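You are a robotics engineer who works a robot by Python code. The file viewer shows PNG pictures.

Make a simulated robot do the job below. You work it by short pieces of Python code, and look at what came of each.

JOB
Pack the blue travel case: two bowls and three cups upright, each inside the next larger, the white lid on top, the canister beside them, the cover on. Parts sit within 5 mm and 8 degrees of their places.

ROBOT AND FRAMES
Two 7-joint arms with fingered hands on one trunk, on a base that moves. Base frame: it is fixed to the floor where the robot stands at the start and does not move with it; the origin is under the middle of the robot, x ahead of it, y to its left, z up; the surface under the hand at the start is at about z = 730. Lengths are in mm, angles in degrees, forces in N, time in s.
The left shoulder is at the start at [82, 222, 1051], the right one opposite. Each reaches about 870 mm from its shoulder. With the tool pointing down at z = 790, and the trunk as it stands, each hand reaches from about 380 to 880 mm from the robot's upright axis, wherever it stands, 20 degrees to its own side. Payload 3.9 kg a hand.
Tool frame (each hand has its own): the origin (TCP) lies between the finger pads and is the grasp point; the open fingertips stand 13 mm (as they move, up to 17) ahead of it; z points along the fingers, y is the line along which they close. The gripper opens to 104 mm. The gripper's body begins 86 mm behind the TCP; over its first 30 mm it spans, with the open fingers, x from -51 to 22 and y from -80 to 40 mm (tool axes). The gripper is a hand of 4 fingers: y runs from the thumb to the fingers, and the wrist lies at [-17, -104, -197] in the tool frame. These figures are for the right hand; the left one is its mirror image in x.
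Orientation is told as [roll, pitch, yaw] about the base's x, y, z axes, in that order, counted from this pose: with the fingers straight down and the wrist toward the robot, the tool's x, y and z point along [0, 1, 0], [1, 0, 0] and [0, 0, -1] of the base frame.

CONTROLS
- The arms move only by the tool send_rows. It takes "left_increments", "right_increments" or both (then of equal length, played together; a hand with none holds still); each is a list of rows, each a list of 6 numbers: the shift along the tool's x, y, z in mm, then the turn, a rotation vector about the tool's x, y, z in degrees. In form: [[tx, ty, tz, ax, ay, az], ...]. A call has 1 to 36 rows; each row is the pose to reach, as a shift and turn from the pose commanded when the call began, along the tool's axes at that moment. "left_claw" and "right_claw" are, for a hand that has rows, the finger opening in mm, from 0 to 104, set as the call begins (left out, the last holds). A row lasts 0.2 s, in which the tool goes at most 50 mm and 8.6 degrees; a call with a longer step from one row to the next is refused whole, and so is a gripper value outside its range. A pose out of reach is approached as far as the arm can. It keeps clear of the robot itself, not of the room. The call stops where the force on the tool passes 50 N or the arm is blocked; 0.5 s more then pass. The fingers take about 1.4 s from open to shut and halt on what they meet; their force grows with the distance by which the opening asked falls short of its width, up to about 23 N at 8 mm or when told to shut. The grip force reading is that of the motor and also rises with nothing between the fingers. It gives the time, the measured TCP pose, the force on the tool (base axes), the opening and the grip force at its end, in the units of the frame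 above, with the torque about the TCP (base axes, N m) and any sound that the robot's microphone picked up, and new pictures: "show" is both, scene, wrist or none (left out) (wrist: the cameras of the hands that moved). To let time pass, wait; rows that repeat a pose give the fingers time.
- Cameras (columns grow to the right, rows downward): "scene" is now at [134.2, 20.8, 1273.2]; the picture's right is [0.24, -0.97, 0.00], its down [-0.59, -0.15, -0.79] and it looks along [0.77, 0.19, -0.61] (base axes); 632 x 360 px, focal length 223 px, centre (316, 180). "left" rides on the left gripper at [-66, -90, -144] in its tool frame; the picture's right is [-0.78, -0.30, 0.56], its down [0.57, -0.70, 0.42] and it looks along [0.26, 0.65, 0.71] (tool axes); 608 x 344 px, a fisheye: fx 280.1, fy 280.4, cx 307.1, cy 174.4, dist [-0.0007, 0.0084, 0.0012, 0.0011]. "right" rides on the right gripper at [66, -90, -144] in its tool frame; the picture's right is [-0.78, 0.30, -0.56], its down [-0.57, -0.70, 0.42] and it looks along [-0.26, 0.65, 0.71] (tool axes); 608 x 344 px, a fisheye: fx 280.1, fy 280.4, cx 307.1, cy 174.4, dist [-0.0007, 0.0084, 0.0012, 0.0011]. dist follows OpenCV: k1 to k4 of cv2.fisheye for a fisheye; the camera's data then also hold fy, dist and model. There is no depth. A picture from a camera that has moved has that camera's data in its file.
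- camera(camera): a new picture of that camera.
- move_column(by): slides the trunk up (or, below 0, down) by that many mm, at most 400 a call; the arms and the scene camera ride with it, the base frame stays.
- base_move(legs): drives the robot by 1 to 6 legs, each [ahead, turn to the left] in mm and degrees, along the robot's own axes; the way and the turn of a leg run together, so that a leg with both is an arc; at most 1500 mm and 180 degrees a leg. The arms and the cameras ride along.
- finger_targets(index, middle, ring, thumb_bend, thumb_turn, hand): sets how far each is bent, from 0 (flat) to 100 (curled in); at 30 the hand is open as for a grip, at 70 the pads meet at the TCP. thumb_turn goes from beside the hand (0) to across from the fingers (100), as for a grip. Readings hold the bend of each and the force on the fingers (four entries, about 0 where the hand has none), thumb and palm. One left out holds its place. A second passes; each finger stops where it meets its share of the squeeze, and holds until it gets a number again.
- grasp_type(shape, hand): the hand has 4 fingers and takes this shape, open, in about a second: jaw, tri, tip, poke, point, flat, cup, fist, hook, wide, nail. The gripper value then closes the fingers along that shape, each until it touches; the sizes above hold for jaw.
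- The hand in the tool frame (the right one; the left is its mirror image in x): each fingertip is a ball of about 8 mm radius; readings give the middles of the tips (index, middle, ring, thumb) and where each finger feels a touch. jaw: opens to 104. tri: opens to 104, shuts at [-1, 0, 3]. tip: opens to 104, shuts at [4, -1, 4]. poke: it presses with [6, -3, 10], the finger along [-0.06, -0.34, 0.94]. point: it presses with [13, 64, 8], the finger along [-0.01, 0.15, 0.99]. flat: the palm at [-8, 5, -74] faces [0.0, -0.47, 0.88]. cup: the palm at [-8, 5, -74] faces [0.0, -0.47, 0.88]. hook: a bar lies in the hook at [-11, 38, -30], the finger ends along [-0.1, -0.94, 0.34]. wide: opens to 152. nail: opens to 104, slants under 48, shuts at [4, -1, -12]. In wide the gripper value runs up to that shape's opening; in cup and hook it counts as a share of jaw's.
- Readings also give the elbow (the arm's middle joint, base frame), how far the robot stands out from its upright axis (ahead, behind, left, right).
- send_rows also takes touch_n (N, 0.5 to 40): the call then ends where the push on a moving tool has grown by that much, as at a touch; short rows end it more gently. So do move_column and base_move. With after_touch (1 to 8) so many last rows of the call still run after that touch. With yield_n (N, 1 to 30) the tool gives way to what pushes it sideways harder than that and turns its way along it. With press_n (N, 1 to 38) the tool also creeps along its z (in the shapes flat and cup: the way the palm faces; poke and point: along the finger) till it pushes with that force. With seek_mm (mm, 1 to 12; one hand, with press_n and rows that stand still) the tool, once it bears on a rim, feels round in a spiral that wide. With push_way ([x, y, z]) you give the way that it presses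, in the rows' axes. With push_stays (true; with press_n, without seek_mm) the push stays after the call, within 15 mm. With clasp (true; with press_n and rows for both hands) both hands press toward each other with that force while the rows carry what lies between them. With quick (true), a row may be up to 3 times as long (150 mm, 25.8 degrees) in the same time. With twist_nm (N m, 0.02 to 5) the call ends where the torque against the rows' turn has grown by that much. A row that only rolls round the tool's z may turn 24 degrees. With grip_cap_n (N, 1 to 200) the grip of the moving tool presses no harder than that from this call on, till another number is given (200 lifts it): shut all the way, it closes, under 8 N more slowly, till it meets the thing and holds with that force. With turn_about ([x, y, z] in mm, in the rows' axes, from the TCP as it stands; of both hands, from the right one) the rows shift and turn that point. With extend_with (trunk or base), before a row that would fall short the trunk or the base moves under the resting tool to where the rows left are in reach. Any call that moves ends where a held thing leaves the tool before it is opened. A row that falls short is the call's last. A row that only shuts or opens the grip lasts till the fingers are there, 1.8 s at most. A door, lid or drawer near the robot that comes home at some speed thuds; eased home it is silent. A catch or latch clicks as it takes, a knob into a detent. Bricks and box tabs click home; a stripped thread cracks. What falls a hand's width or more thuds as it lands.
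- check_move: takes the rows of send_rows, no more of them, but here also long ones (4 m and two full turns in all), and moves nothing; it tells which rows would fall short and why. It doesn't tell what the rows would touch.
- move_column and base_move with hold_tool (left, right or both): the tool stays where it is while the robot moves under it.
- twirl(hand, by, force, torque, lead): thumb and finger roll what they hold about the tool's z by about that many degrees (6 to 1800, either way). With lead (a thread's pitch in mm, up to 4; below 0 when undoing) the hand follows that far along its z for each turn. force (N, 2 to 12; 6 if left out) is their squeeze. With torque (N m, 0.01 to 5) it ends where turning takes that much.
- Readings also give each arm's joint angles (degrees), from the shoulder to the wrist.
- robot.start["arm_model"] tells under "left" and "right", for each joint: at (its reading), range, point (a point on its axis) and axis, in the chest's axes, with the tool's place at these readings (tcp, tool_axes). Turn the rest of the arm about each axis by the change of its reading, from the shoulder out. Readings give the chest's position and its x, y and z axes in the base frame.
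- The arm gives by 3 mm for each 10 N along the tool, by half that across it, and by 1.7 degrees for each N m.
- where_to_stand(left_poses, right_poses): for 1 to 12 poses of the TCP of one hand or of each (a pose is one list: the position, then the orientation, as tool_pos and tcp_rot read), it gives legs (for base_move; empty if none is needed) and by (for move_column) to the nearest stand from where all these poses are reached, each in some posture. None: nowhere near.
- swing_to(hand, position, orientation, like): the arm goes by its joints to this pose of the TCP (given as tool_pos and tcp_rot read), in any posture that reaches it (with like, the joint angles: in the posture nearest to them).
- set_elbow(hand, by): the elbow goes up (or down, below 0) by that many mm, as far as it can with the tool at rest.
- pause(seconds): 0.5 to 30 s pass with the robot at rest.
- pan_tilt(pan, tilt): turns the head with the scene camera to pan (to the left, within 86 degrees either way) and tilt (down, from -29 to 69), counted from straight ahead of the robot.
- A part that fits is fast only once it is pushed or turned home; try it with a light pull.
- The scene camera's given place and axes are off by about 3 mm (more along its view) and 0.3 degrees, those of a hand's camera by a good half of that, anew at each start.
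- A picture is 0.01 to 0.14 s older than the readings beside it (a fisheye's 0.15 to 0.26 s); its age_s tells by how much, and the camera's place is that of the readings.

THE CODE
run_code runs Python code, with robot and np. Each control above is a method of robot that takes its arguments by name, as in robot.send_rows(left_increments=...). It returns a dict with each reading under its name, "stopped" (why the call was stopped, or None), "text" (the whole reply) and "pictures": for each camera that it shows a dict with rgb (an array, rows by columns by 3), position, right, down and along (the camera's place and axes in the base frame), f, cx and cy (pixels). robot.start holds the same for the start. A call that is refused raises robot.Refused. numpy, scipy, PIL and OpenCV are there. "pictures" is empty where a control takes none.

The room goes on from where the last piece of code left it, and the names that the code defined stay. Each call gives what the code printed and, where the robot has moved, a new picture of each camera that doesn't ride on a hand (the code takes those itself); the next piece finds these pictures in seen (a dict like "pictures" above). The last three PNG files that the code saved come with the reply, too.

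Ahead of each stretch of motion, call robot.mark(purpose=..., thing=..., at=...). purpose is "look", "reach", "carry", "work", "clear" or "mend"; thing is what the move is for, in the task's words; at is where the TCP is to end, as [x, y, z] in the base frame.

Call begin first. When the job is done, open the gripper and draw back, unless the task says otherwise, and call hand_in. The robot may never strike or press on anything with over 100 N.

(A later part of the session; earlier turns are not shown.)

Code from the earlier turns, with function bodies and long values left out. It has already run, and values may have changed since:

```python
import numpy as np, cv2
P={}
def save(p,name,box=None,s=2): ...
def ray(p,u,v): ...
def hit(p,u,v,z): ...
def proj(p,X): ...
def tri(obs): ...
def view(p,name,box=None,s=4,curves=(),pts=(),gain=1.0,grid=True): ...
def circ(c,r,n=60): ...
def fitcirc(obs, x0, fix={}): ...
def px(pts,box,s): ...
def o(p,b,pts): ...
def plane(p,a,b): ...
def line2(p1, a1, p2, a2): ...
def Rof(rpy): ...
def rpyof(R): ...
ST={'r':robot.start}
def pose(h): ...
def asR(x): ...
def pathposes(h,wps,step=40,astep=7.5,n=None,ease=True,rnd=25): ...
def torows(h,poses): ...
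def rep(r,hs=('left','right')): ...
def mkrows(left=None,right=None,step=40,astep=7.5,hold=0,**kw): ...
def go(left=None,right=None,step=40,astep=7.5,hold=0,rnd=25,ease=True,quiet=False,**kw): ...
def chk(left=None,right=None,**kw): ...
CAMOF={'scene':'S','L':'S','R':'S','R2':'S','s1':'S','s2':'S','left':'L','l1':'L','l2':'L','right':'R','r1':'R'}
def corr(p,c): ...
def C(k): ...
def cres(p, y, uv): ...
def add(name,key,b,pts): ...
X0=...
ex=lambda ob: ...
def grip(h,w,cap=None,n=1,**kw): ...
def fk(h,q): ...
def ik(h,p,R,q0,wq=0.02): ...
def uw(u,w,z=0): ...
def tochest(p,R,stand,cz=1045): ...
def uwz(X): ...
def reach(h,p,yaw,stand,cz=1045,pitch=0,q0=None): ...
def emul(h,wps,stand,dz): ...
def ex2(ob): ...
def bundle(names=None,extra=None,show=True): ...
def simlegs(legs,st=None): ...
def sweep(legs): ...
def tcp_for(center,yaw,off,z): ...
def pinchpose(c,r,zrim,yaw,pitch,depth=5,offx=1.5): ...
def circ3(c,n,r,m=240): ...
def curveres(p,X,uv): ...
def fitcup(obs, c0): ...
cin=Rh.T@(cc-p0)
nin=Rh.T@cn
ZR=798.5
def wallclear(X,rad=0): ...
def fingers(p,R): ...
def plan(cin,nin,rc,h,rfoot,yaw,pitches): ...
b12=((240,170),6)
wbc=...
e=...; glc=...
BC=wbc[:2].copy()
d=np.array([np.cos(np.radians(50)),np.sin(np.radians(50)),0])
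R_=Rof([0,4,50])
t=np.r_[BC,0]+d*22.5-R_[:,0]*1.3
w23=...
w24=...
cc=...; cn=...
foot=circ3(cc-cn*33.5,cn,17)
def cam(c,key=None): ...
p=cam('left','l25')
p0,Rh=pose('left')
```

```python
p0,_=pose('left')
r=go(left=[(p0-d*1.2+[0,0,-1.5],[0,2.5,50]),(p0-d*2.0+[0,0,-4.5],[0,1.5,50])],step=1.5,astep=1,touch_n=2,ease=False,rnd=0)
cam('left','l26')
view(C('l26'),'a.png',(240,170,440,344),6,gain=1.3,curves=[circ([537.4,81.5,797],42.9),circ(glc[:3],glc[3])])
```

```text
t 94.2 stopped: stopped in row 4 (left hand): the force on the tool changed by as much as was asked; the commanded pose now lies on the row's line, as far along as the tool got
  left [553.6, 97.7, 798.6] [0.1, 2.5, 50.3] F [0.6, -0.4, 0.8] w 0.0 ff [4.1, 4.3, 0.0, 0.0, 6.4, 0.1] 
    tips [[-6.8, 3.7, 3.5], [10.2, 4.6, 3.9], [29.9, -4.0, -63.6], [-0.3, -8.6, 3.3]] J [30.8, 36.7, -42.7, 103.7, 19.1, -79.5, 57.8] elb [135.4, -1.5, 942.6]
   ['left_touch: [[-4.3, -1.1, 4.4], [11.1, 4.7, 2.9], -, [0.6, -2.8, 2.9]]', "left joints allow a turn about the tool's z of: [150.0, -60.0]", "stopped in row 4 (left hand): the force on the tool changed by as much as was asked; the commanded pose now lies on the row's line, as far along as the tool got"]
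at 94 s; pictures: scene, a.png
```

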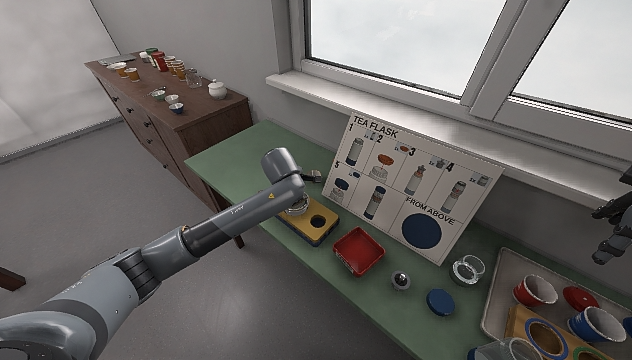

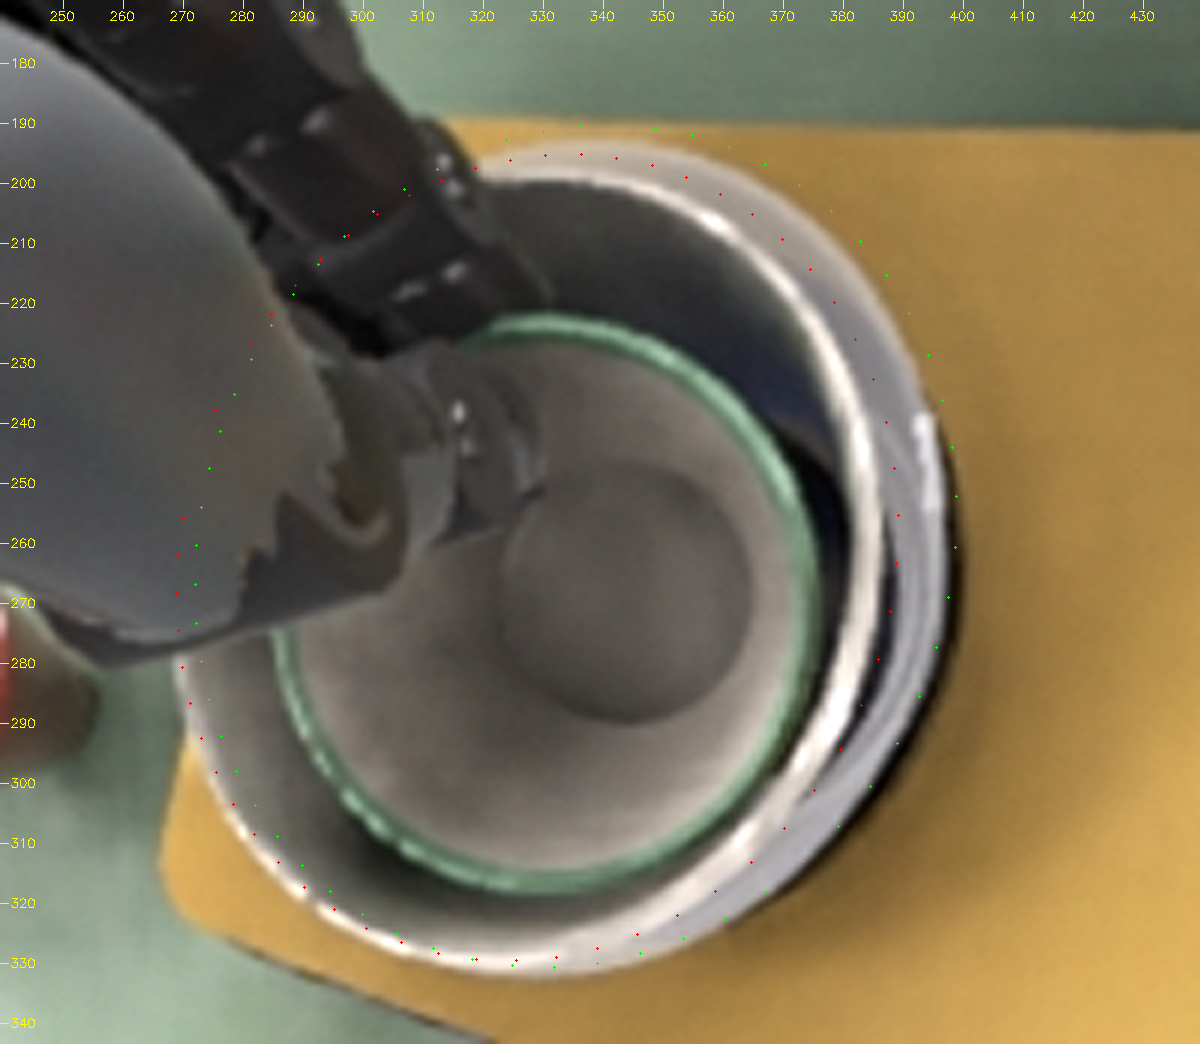

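```python
robot.mark(purpose="clear",thing="green cup",at=[553,98,840])
r=robot.finger_targets(thumb_bend=62,hand='left'); ST['r']=r; rep(r,['left'])
cam('left','l27')
view(C('l27'),'a.png',(240,170,440,344),6,gain=1.3,curves=[circ([537.4,81.5,797],42.9),circ([537.4,81.5,782.5],30.5)])
```

```text
t 95.1 stopped: None
  left [554.0, 97.8, 798.9] [0.3, 2.0, 50.2] F [0.9, 0.6, 1.4] w 6.5 ff [1.5, 1.7, 0.1, 0.1, 0.0, 0.0] 
    tips [[-6.3, 1.3, 3.5], [10.8, 3.7, 2.8], [29.9, -4.0, -63.6], [0.8, -18.2, 2.5]] J [30.6, 36.7, -42.8, 103.9, 18.5, -79.2, 58.0] elb [134.7, -1.3, 939.0]
   ['left_mean force: [0.59, 0.09, 1.08]', 'left_touch: [[-5.3, -4.1, 2.8], [11.9, 14.9, 3.8], -, -]', 'right_mean force: [0.14, -0.18, 0.01]']
at 95 s; pictures: scene, a.png
```

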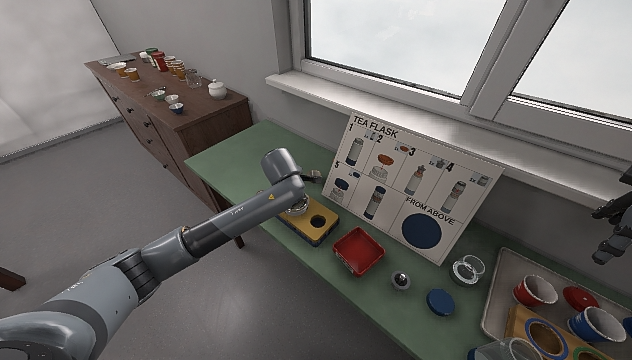

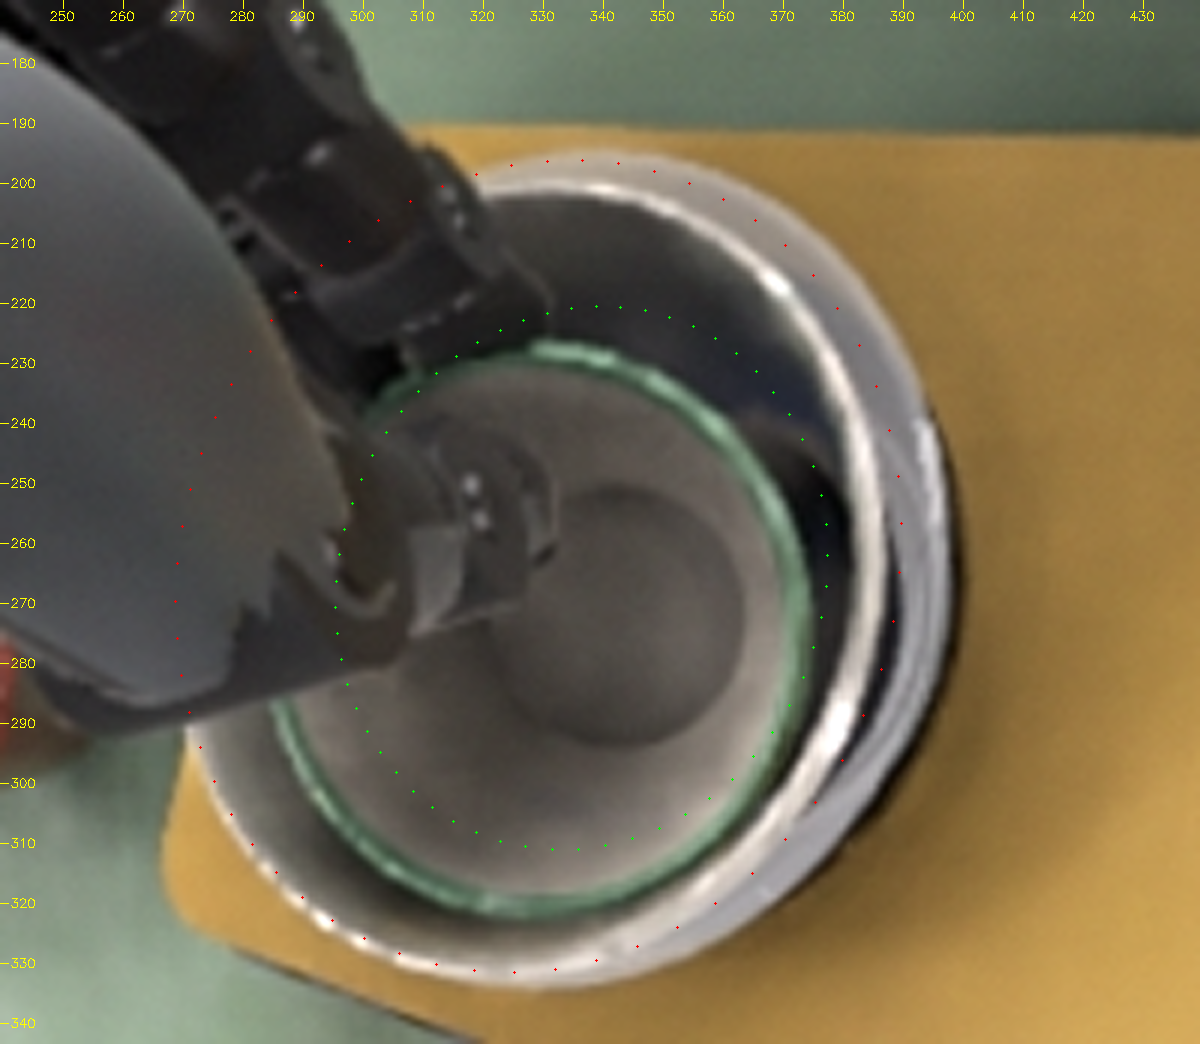

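```python
print(ST['r']['left_bend'])
r=robot.finger_targets(index=69,hand='left'); ST['r']=r; rep(r,['left']); print(r['left_bend'])
cam('left','l28')
view(C('l28'),'a.png',(240,170,440,344),6,gain=1.3,curves=[circ([537.4,81.5,797],42.9),circ([537.4,81.5,782.5],30.5)])
```

```text
[70.0, 71.0, 100.0, 62.0, 100.0]
t 96.1 stopped: None
  left [553.8, 97.6, 798.8] [0.3, 2.0, 50.2] F [0.5, 0.1, 0.6] w 8.7 ff [0.0, 1.7, 0.0, 0.0, 0.1, 0.1] 
    tips [[-7.0, 4.2, 4.6], [10.8, 3.7, 2.8], [29.9, -4.0, -63.6], [0.8, -18.2, 2.5]] J [30.6, 36.7, -42.8, 103.9, 18.5, -79.2, 58.0] elb [134.7, -1.3, 939.0]
   ['left_mean force: [0.53, 0.18, 1.08]', 'left_touch: [-, [12.0, 11.8, 4.1], -, -]', 'right_mean force: [0.23, 0.06, 0.22]']
[70.0, 71.0, 100.0, 62.0, 100.0]
at 96 s; pictures: scene, a.png
```

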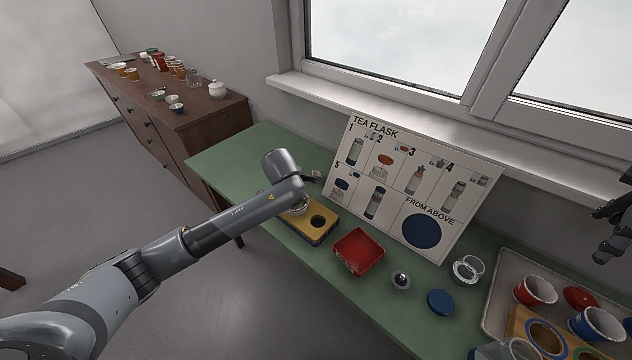

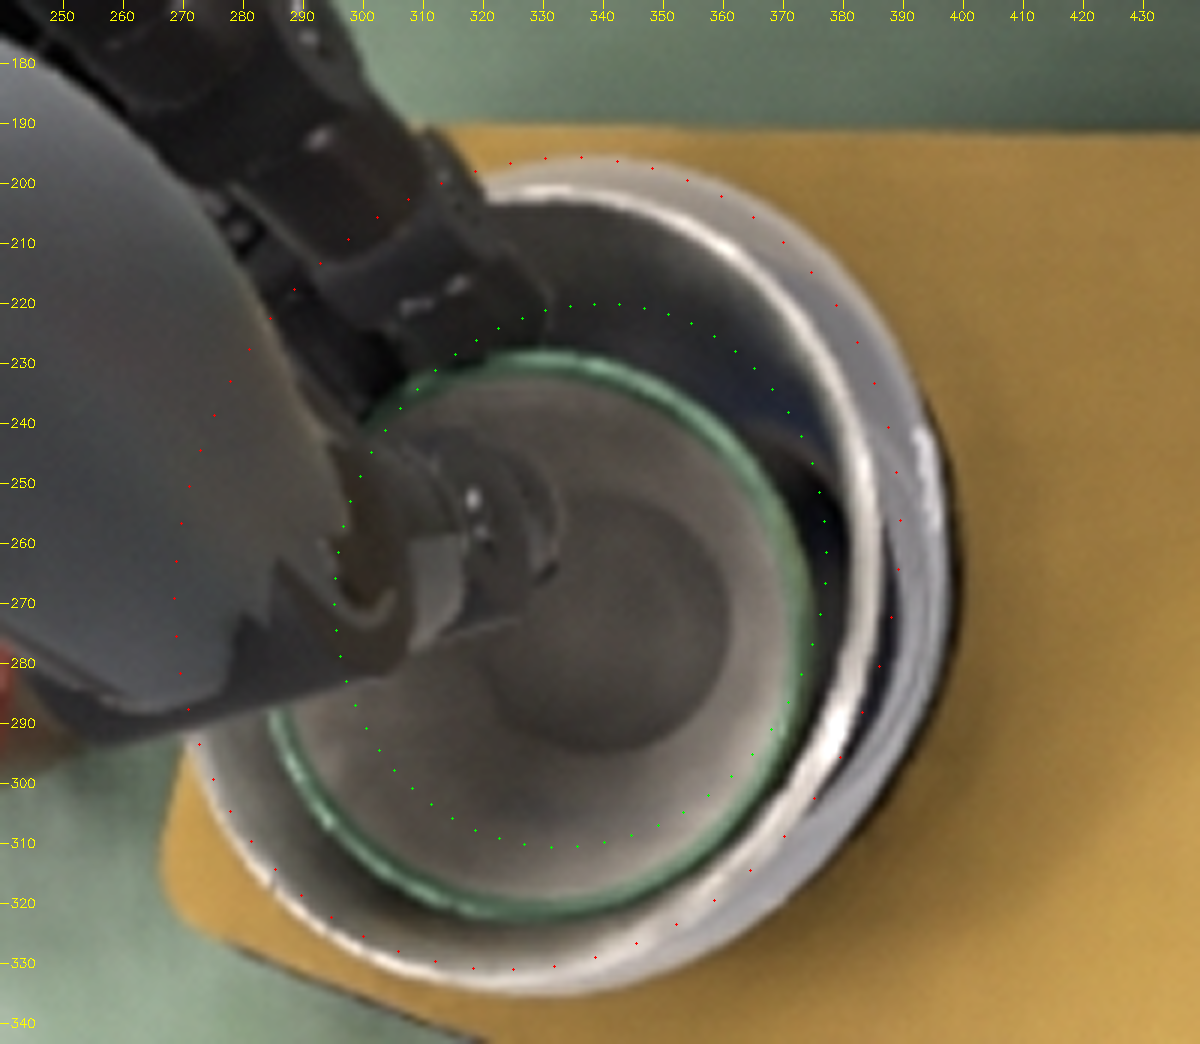

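```python
p0,_=pose('left')
r=go(left=[(p0+d*1.5+[0,0,5],[0,2,50]),(p0+d*3.5+[0,0,13],[0,2,50]),(p0+d*5+[0,0,35],[0,2,50])],step=4,rnd=0,hold=1)
cam('left','l29'); cam('scene','s29')
view(C('l29'),'a.png',(260,170,460,344),6,gain=1.3,curves=[circ([537.4,81.5,797],42.9),circ([537.4,81.5,782.5],30.5)])
```

```text
t 98.8 stopped: None
  left [555.3, 100.7, 833.8] [-0.3, 1.8, 49.8] F [0.0, 0.2, -0.1] w 14.9 ff [0.0, 0.0, 0.0, 0.0, 0.0, 0.1] 
    tips [[-7.7, 10.4, 3.8], [11.0, 4.6, 3.4], [29.9, -4.0, -63.6], [1.6, -19.5, 2.2]] J [32.7, 37.4, -40.1, 106.1, 21.7, -82.7, 56.3] elb [141.5, 6.4, 950.1]
   ["left joints allow a turn about the tool's z of: [160.0, -110.0]"]
at 99 s; pictures: scene, a.png
```

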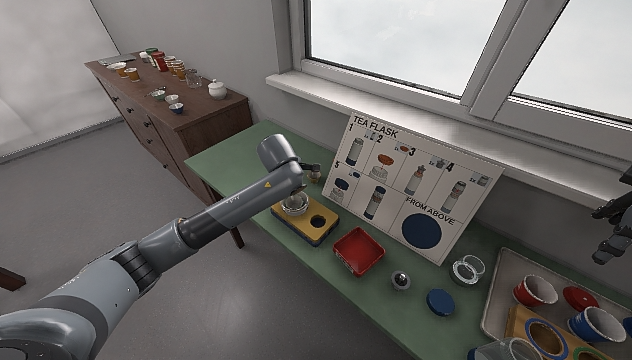

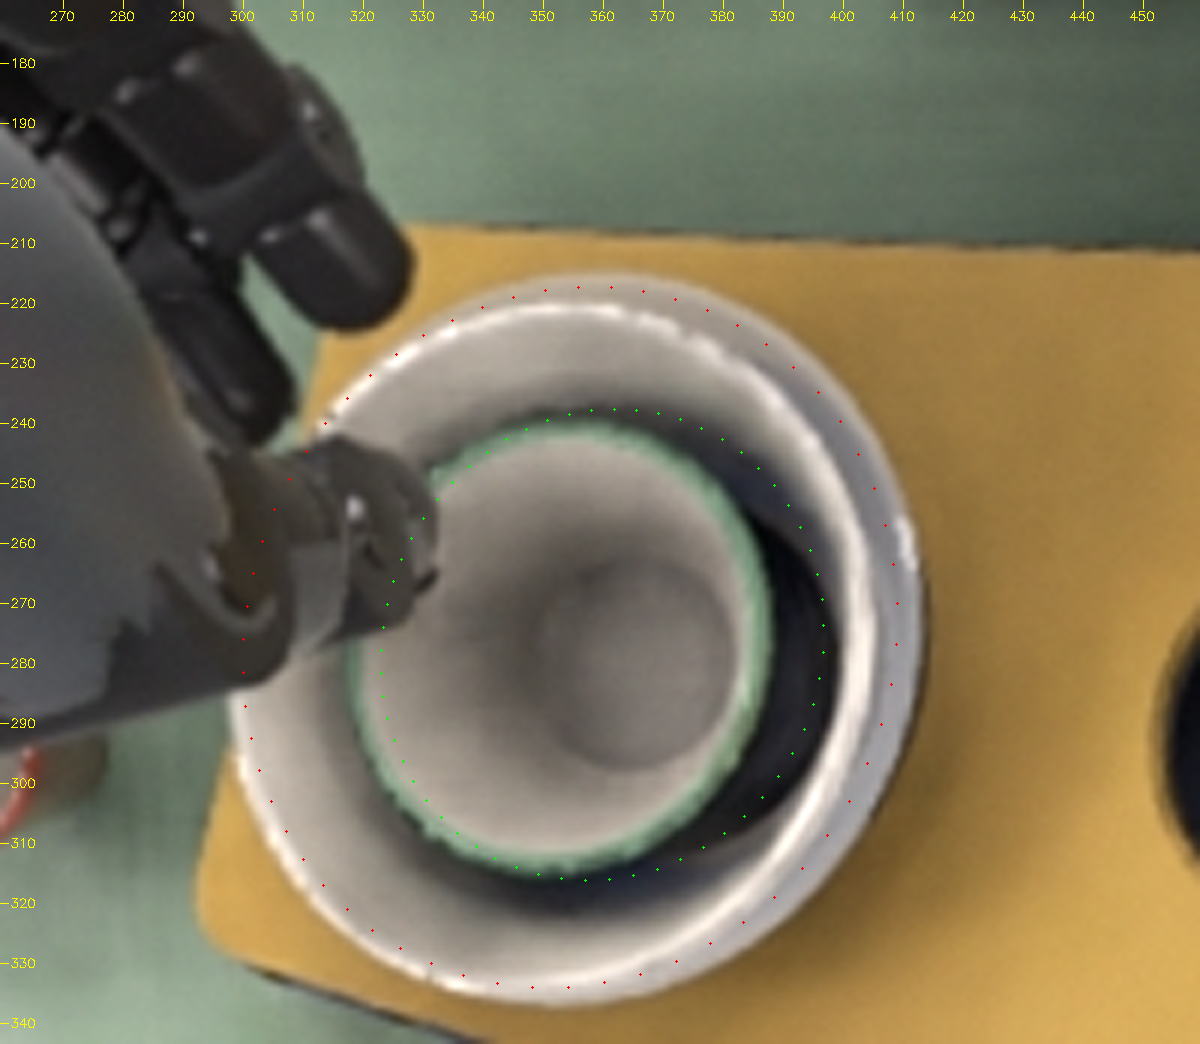

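```python
b13=((260,170),6); c=C('l29')
gr=px([(440,467),(500,432),(570,420),(660,442),(730,500),(768,580),(772,665),(745,760),(680,835),(600,872),(530,877),(440,845),(375,770),(349,680)],*b13)
gf=px([(540,640),(570,580),(635,555),(705,585),(737,650),(710,735),(635,770),(565,735)],*b13)
wr_=px([(335,410),(420,342),(510,308),(580,302),(680,322),(770,385),(840,470),(872,570),(873,670),(845,775),(780,880),(680,960),(570,990),(450,990),(340,930),(265,830),(230,710)],*b13)
gl=px([(480,295),(590,270),(700,288),(800,350),(880,445),(920,560),(920,680),(885,800),(810,905),(700,980),(570,1008)],*b13)
for n,uv,r_ in [('green',gr,30.5),('green floor',gf,16),('white',wr_,42.9),('glass',gl,46.4)]:
    print(n,fitcirc([(c,uv)],[537,83,785,r_],fix={3:r_}))
for n,uv,z in [('green',gr,781),('green floor',gf,750.5),('white',wr_,797),('glass',gl,790.6)]:
    print(n,fitcirc([(c,uv)],[537,83,785,30],fix={2:z}))
fitcup([(c,30.5,0,gr),(c,16,30.5,gf)],[537,83,781])
```

```text
green (array([534.5,  88. , 779.2,  30.5]), np.float64(0.2681940390949079))
green floor (array([534.8,  89.4, 746.4,  16. ]), np.float64(0.49216091937488904))
white (array([535. ,  83.4, 796.4,  42.9]), np.float64(0.3379553833076346))
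glass (array([536.8,  82.8, 792.1,  46.4]), np.float64(0.37754338009073246))
green (array([534.7,  87.1, 781. ,  30.2]), np.float64(0.2681940390953918))
green floor (array([535.1,  87.7, 750.5,  15.7]), np.float64(0.4921608675305386))
white (array([535. ,  83.1, 797. ,  42.7]), np.float64(0.33795538330157815))
glass (array([536.7,  83.5, 790.6,  46.8]), np.float64(0.37754367928424243))
rim centre [534.3  88.2 778.5] tilt 1.6 toward -144 rms 0.31
at 99 s; pictures: none, as the robot has not moved
```

```python
gc=np.array([534.6,87.5,0]); tgt=np.array([536,83.4,0]); n=(tgt-gc)/np.linalg.norm(tgt-gc)
R_=Rof([0,8,50]); th=R_@np.array([0,-9,3.])
t0=gc+n*8+[0,0,779.5]-th; t1=tgt+n*17.8+[0,0,779.5]-th
robot.mark(purpose="work",thing="green cup, to the bowl's middle",at=t1.round().tolist())
print(t0,t1)
r=go(left=[(t0+[0,0,25],[0,8,50])],step=10,astep=3,left_claw=0,hold=2)
r=go(left=[(t0,[0,8,50]),(t1,[0,8,50])],step=4,rnd=8,touch_n=3,hold=1)
cam('left','l30')
view(C('l30'),'a.png',(240,150,440,344),6,gain=1.3,curves=[circ([535,83.2,797],42.9),circ([536,83.4,780],30.5)])
```

```text
[543.2  87.1 781.2] [547.7  73.7 781.2]
t 100.6 stopped: None
  left [542.8, 87.3, 805.9] [0.0, 8.3, 50.4] F [-0.5, 0.1, -0.3] w 0.0 ff [0.0, 0.1, 0.0, 0.0, 0.1, 0.0] 
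    tips [[-6.3, 3.8, 4.2], [11.2, 2.0, 2.4], [30.2, -7.1, -59.8], [0.1, -6.4, 1.9]] J [31.9, 36.2, -40.4, 104.5, 25.3, -85.2, 55.7] elb [141.7, 2.8, 945.9]
   ['left_mean force: [0.01, 0.0, 0.12]', 'right_mean force: [0.08, 0.19, 0.03]', "left joints allow a turn about the tool's z of: [140.0, -50.0]"]
t 103.1 stopped: None
  left [547.1, 73.5, 783.0] [0.1, 7.8, 49.8] F [-0.4, 0.0, 1.0] w 0.0 ff [0.0, 0.1, 0.0, 0.0, 0.0, 0.0] 
    tips [[-6.3, 3.8, 4.2], [11.2, 2.0, 2.4], [30.1, -3.7, -65.6], [0.1, -6.4, 1.9]] J [30.3, 34.6, -42.9, 103.2, 21.9, -82.6, 56.9] elb [141.6, -8.6, 934.6]
   ["left joints allow a turn about the tool's z of: [140.0, -60.0]"]
at 103 s; pictures: scene, a.png
```

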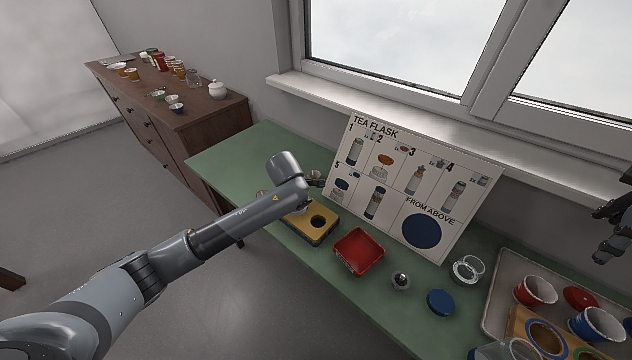

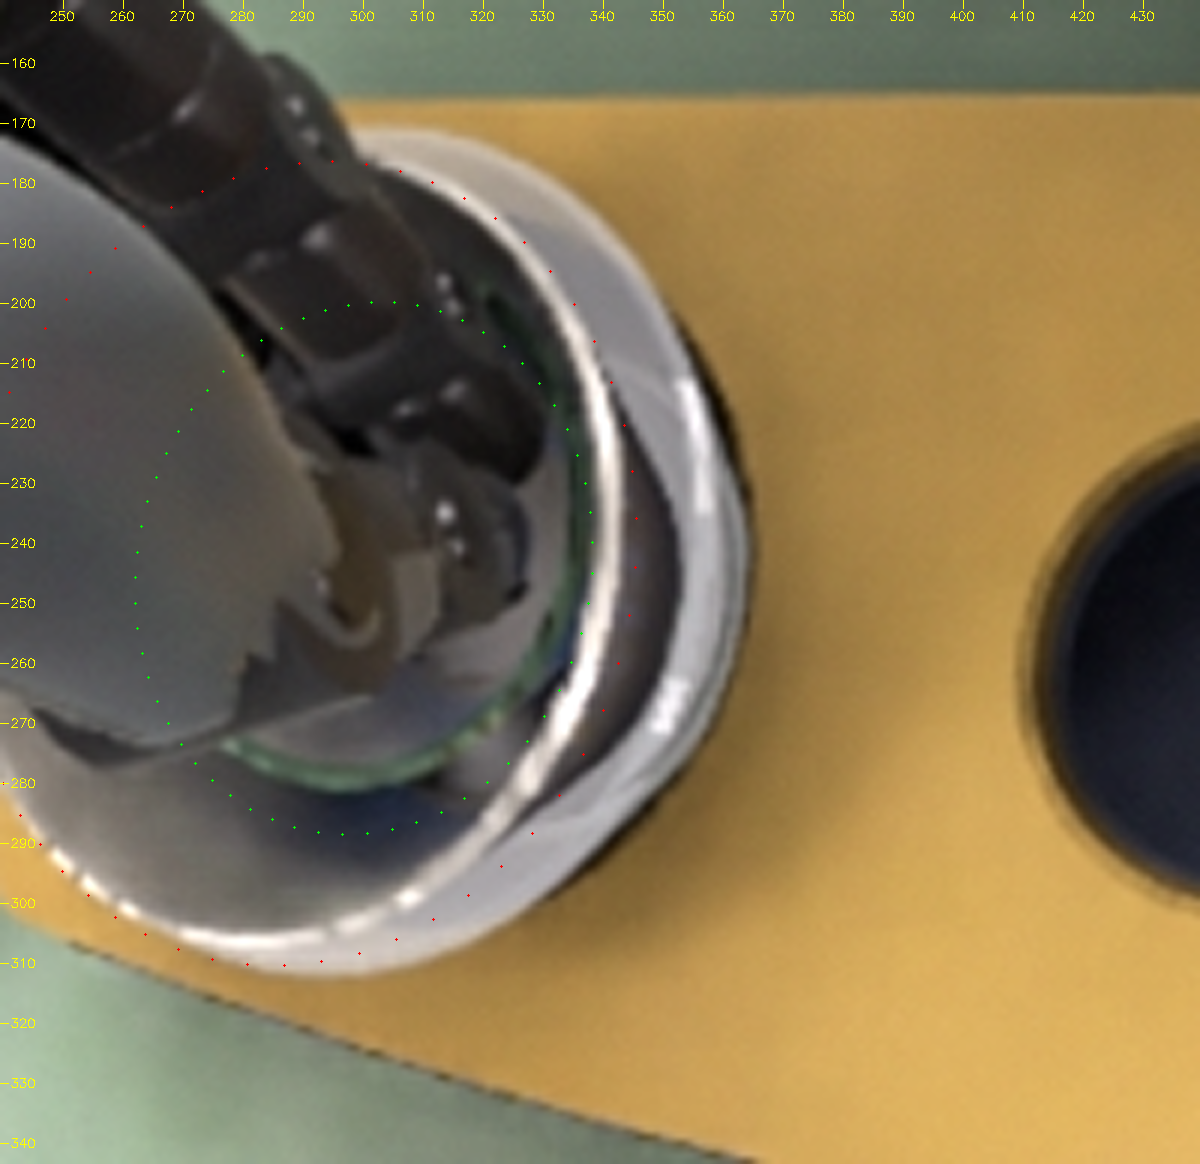

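```python
b14=((240,150),6); c=C('l30')
gr=px([(225,750),(280,778),(350,791),(430,778),(500,730),(555,660),(585,580),(592,490),(575,400),(540,330),(500,288)],*b14)
wr_=px([(370,157),(440,185),(520,255),(585,350),(618,440),(622,540),(600,660),(545,785),(480,865),(410,910),(320,942),(230,950),(130,922),(50,865)],*b14)
gl=px([(380,128),(460,133),(560,180),(650,275),(710,400),(745,510),(740,620),(690,745),(600,855),(500,935),(400,972),(300,977)],*b14)
for n_,uv,z,r_ in [('green',gr,780,30.4),('white',wr_,797,42.8),('glass',gl,790.6,46.5)]:
    print(n_,fitcirc([(c,uv)],[537,83,z,r_],fix={3:r_}),fitcirc([(c,uv)],[537,83,z,r_],fix={2:z}))
```

```text
green (array([541. ,  83.5, 782.9,  30.4]), np.float64(0.42716649766882897)) (array([540.8,  85.4, 780. ,  31. ]), np.float64(0.42716644620924515))
white (array([535.4,  84.8, 797.4,  42.8]), np.float64(0.5522846382767861)) (array([535.4,  85.1, 797. ,  42.9]), np.float64(0.5522843640801726))
glass (array([538.1,  80.8, 789.2,  46.5]), np.float64(1.1653200756951914)) (array([538.3,  79.9, 790.6,  46.1]), np.float64(1.1653200758605227))
at 103 s; pictures: none, as the robot has not moved
```

```python
r=go(left=[([539.5,84,783],[0,8,50])],step=4,hold=1)
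cam('left','l31')
view(C('l31'),'a.png',(240,150,440,344),6,gain=1.5,curves=[circ([535.3,84,797],42.9),circ([536,84,780],30.5)])
```

```text
t 104.4 stopped: None
  left [540.1, 84.5, 782.6] [0.0, 8.3, 49.9] F [-0.5, -0.5, 0.3] w 0.0 ff [0.0, 0.6, 0.1, 0.0, 0.1, 0.0] 
    tips [[-6.3, 3.8, 4.2], [11.2, 2.0, 2.4], [30.1, -3.7, -65.6], [0.1, -6.4, 1.9]] J [29.9, 35.7, -41.6, 103.1, 23.4, -82.1, 55.4] elb [137.0, -3.2, 935.8]
   ['left_touch: [-, [14.2, 32.4, -14.9], -, -]', "left joints allow a turn about the tool's z of: [140.0, -60.0]"]
at 104 s; pictures: scene, a.png
```

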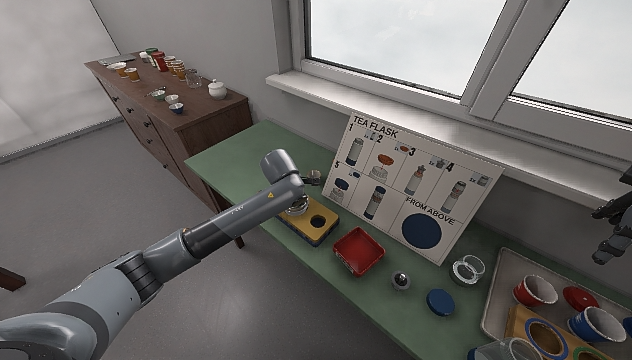

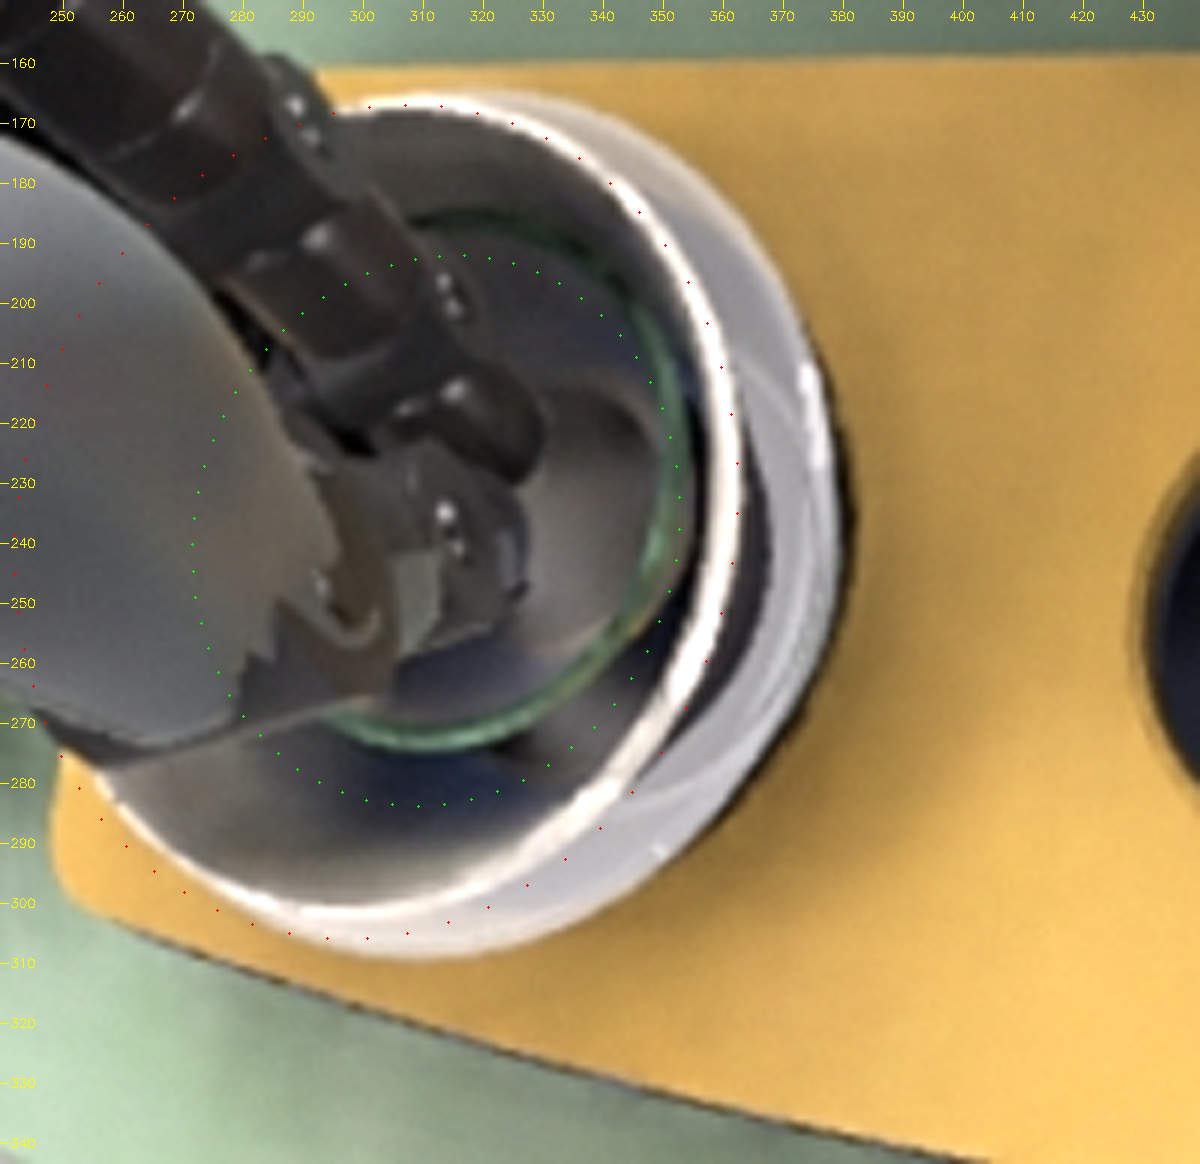

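```python
c=C('l31')
gr=px([(410,212),(480,205),(560,225),(630,285),(675,370),(692,460),(680,550),(640,630),(570,700),(500,738),(430,752),(370,743),(325,720)],*b14)
wr_=px([(340,103),(420,92),(510,106),(600,160),(675,245),(722,345),(743,450),(738,570),(703,690),(640,785),(550,860),(450,912),(360,927),(260,917),(170,868),(100,795)],*b14)
gl=px([(500,91),(600,112),(700,180),(775,275),(825,390),(840,510),(825,630),(770,755),(680,855),(560,932),(430,963),(320,950)],*b14)
for n_,uv,z,r_ in [('green',gr,780,30.4),('white',wr_,797,42.8),('glass',gl,790.6,46.5)]:
    print(n_,fitcirc([(c,uv)],[537,83,z,r_],fix={3:r_}),fitcirc([(c,uv)],[537,83,z,r_],fix={2:z}))
```

```text
green (array([542. ,  85. , 779.5,  30.4]), np.float64(0.3726275875161697)) (array([542. ,  84.7, 780. ,  30.3]), np.float64(0.3726275873834974))
white (array([536.6,  83.6, 797.1,  42.8]), np.float64(0.4874168313474113)) (array([536.6,  83.6, 797. ,  42.8]), np.float64(0.48741651410179937))
glass (array([537. ,  81.4, 787.8,  46.5]), np.float64(0.5502118538026274)) (array([537.2,  79.7, 790.6,  45.6]), np.float64(0.5502118538339111))
at 104 s; pictures: none, as the robot has not moved
```

```python
robot.mark(purpose="mend",thing="green cup, to the bowl's middle",at=[529,81,783])
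Rf=Rof([0,0,50]); tgt=np.array([537.6,83.8,0])
t1=tgt-Rf@np.array([-5.6,9.1,0])+d*0.4+[0,0,782.6]; print(t1)
r=go(left=[(t1,[0,8,50])],step=2.5,touch_n=3,hold=1)
cam('left','l32')
view(C('l32'),'a.png',(240,150,440,344),6,gain=1.5,curves=[circ([536.6,83.6,797],42.8),circ([536.6,83.6,780],30.4)])
```

```text
[527.7  80.7 782.6]
t 106.3 stopped: None
  left [527.9, 79.9, 781.6] [-0.1, 7.8, 49.8] F [-0.2, -0.3, 0.5] w 0.0 ff [0.0, 0.0, 0.0, 0.0, 0.1, 0.1] 
    tips [[-6.3, 3.8, 4.2], [11.2, 2.0, 2.4], [30.1, -3.7, -65.6], [0.1, -6.4, 1.9]] J [28.0, 37.8, -42.0, 106.3, 23.0, -81.9, 56.7] elb [123.9, -2.6, 936.5]
   ["left joints allow a turn about the tool's z of: [160.0, -60.0]"]
at 106 s; pictures: scene, a.png
```

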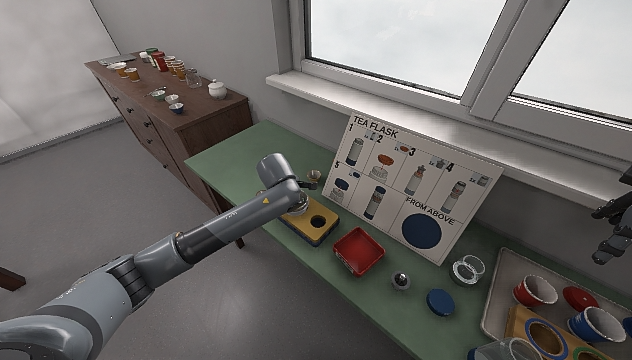

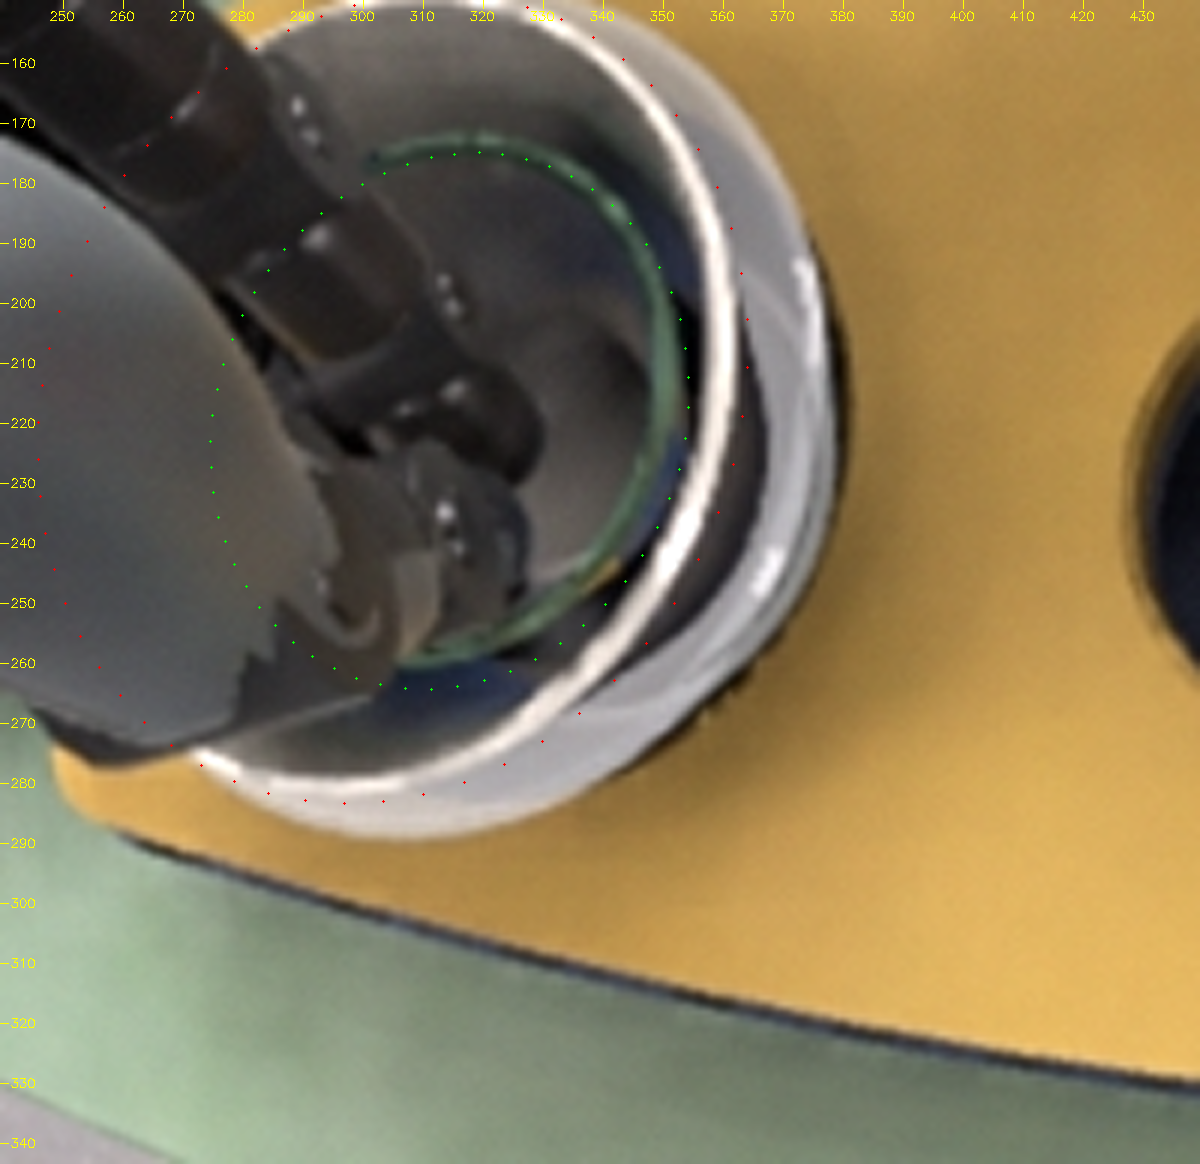

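```python
robot.mark(purpose="clear",thing="green cup",at=[533,82,825])
p0,_=pose('left')
r=go(left=[(p0+[3.5,1,3],[0,8,50]),(p0+[5,1.5,45],[0,8,50])],step=14,rnd=5)
cam('left','l33')
yc=X0['yellow']; YAW=38
t=pinchpose(yc,26.5,766.3,YAW,8,depth=4.5); print(t)
robot.mark(purpose="reach",thing="yellow cup",at=t.round().tolist())
wp=[(t+[-25,0,70],[0,8,YAW]),(t+[0,0,30],[0,8,YAW])]
c=chk(left=wp+[(t,[0,8,YAW])])
if 'every row' in c['text']:
    r=go(left=wp,step=32,left_claw=24,hold=2)
    cam('left','l34')
    view(C('l34'),'b.png',(220,160,420,340),6,gain=1.3,curves=[circ(yc[:3],yc[3])])
view(C('l33'),'a.png',(260,150,460,344),6,gain=1.3,curves=[circ([536.6,83.6,797],42.8),circ([536.6,83.6,780],30.4)])
```

```text
t 107.6 stopped: None
  left [532.6, 82.4, 826.2] [-0.1, 7.8, 50.4] F [0.1, -0.1, 0.0] w 0.0 ff [0.1, 0.0, 0.0, 0.1, 0.0, 0.1] 
    tips [[-6.3, 3.8, 4.2], [11.2, 2.0, 2.4], [30.1, -3.7, -65.6], [0.1, -6.4, 1.9]] J [31.3, 37.8, -39.0, 109.0, 26.1, -88.0, 56.2] elb [132.4, 4.9, 946.3]
   ["left joints allow a turn about the tool's z of: [160.0, -140.0]"]
[693.  177.1 765. ]
every row is in reach
left fingertips at the last pose, as now bent (base frame): [[700.0, 173.0, 761.0], [688.0, 186.0, 762.0], [679.0, 203.0, 830.0], [688.0, 172.0, 764.0]]
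t 109.8 stopped: None
  left [693.0, 176.2, 794.6] [-0.2, 8.0, 37.8] F [0.0, 0.7, 0.1] w 22.8 ff [0.0, 0.1, 0.0, 0.0, 0.0, 0.1] 
    tips [[-9.6, 20.5, 4.2], [11.1, 20.2, 3.2], [29.7, -7.1, -54.1], [-0.1, -21.1, 3.1]] J [62.7, 15.5, -45.3, 43.1, 40.6, -60.5, 27.7] elb [310.7, -23.5, 1028.5]
   ['left_mean force: [0.02, 0.33, -0.87]', 'right_mean force: [-0.07, 0.11, 0.3]', "left joints allow a turn about the tool's z of: [20.0, -30.0]"]
at 110 s; pictures: scene, b.png, a.png
```

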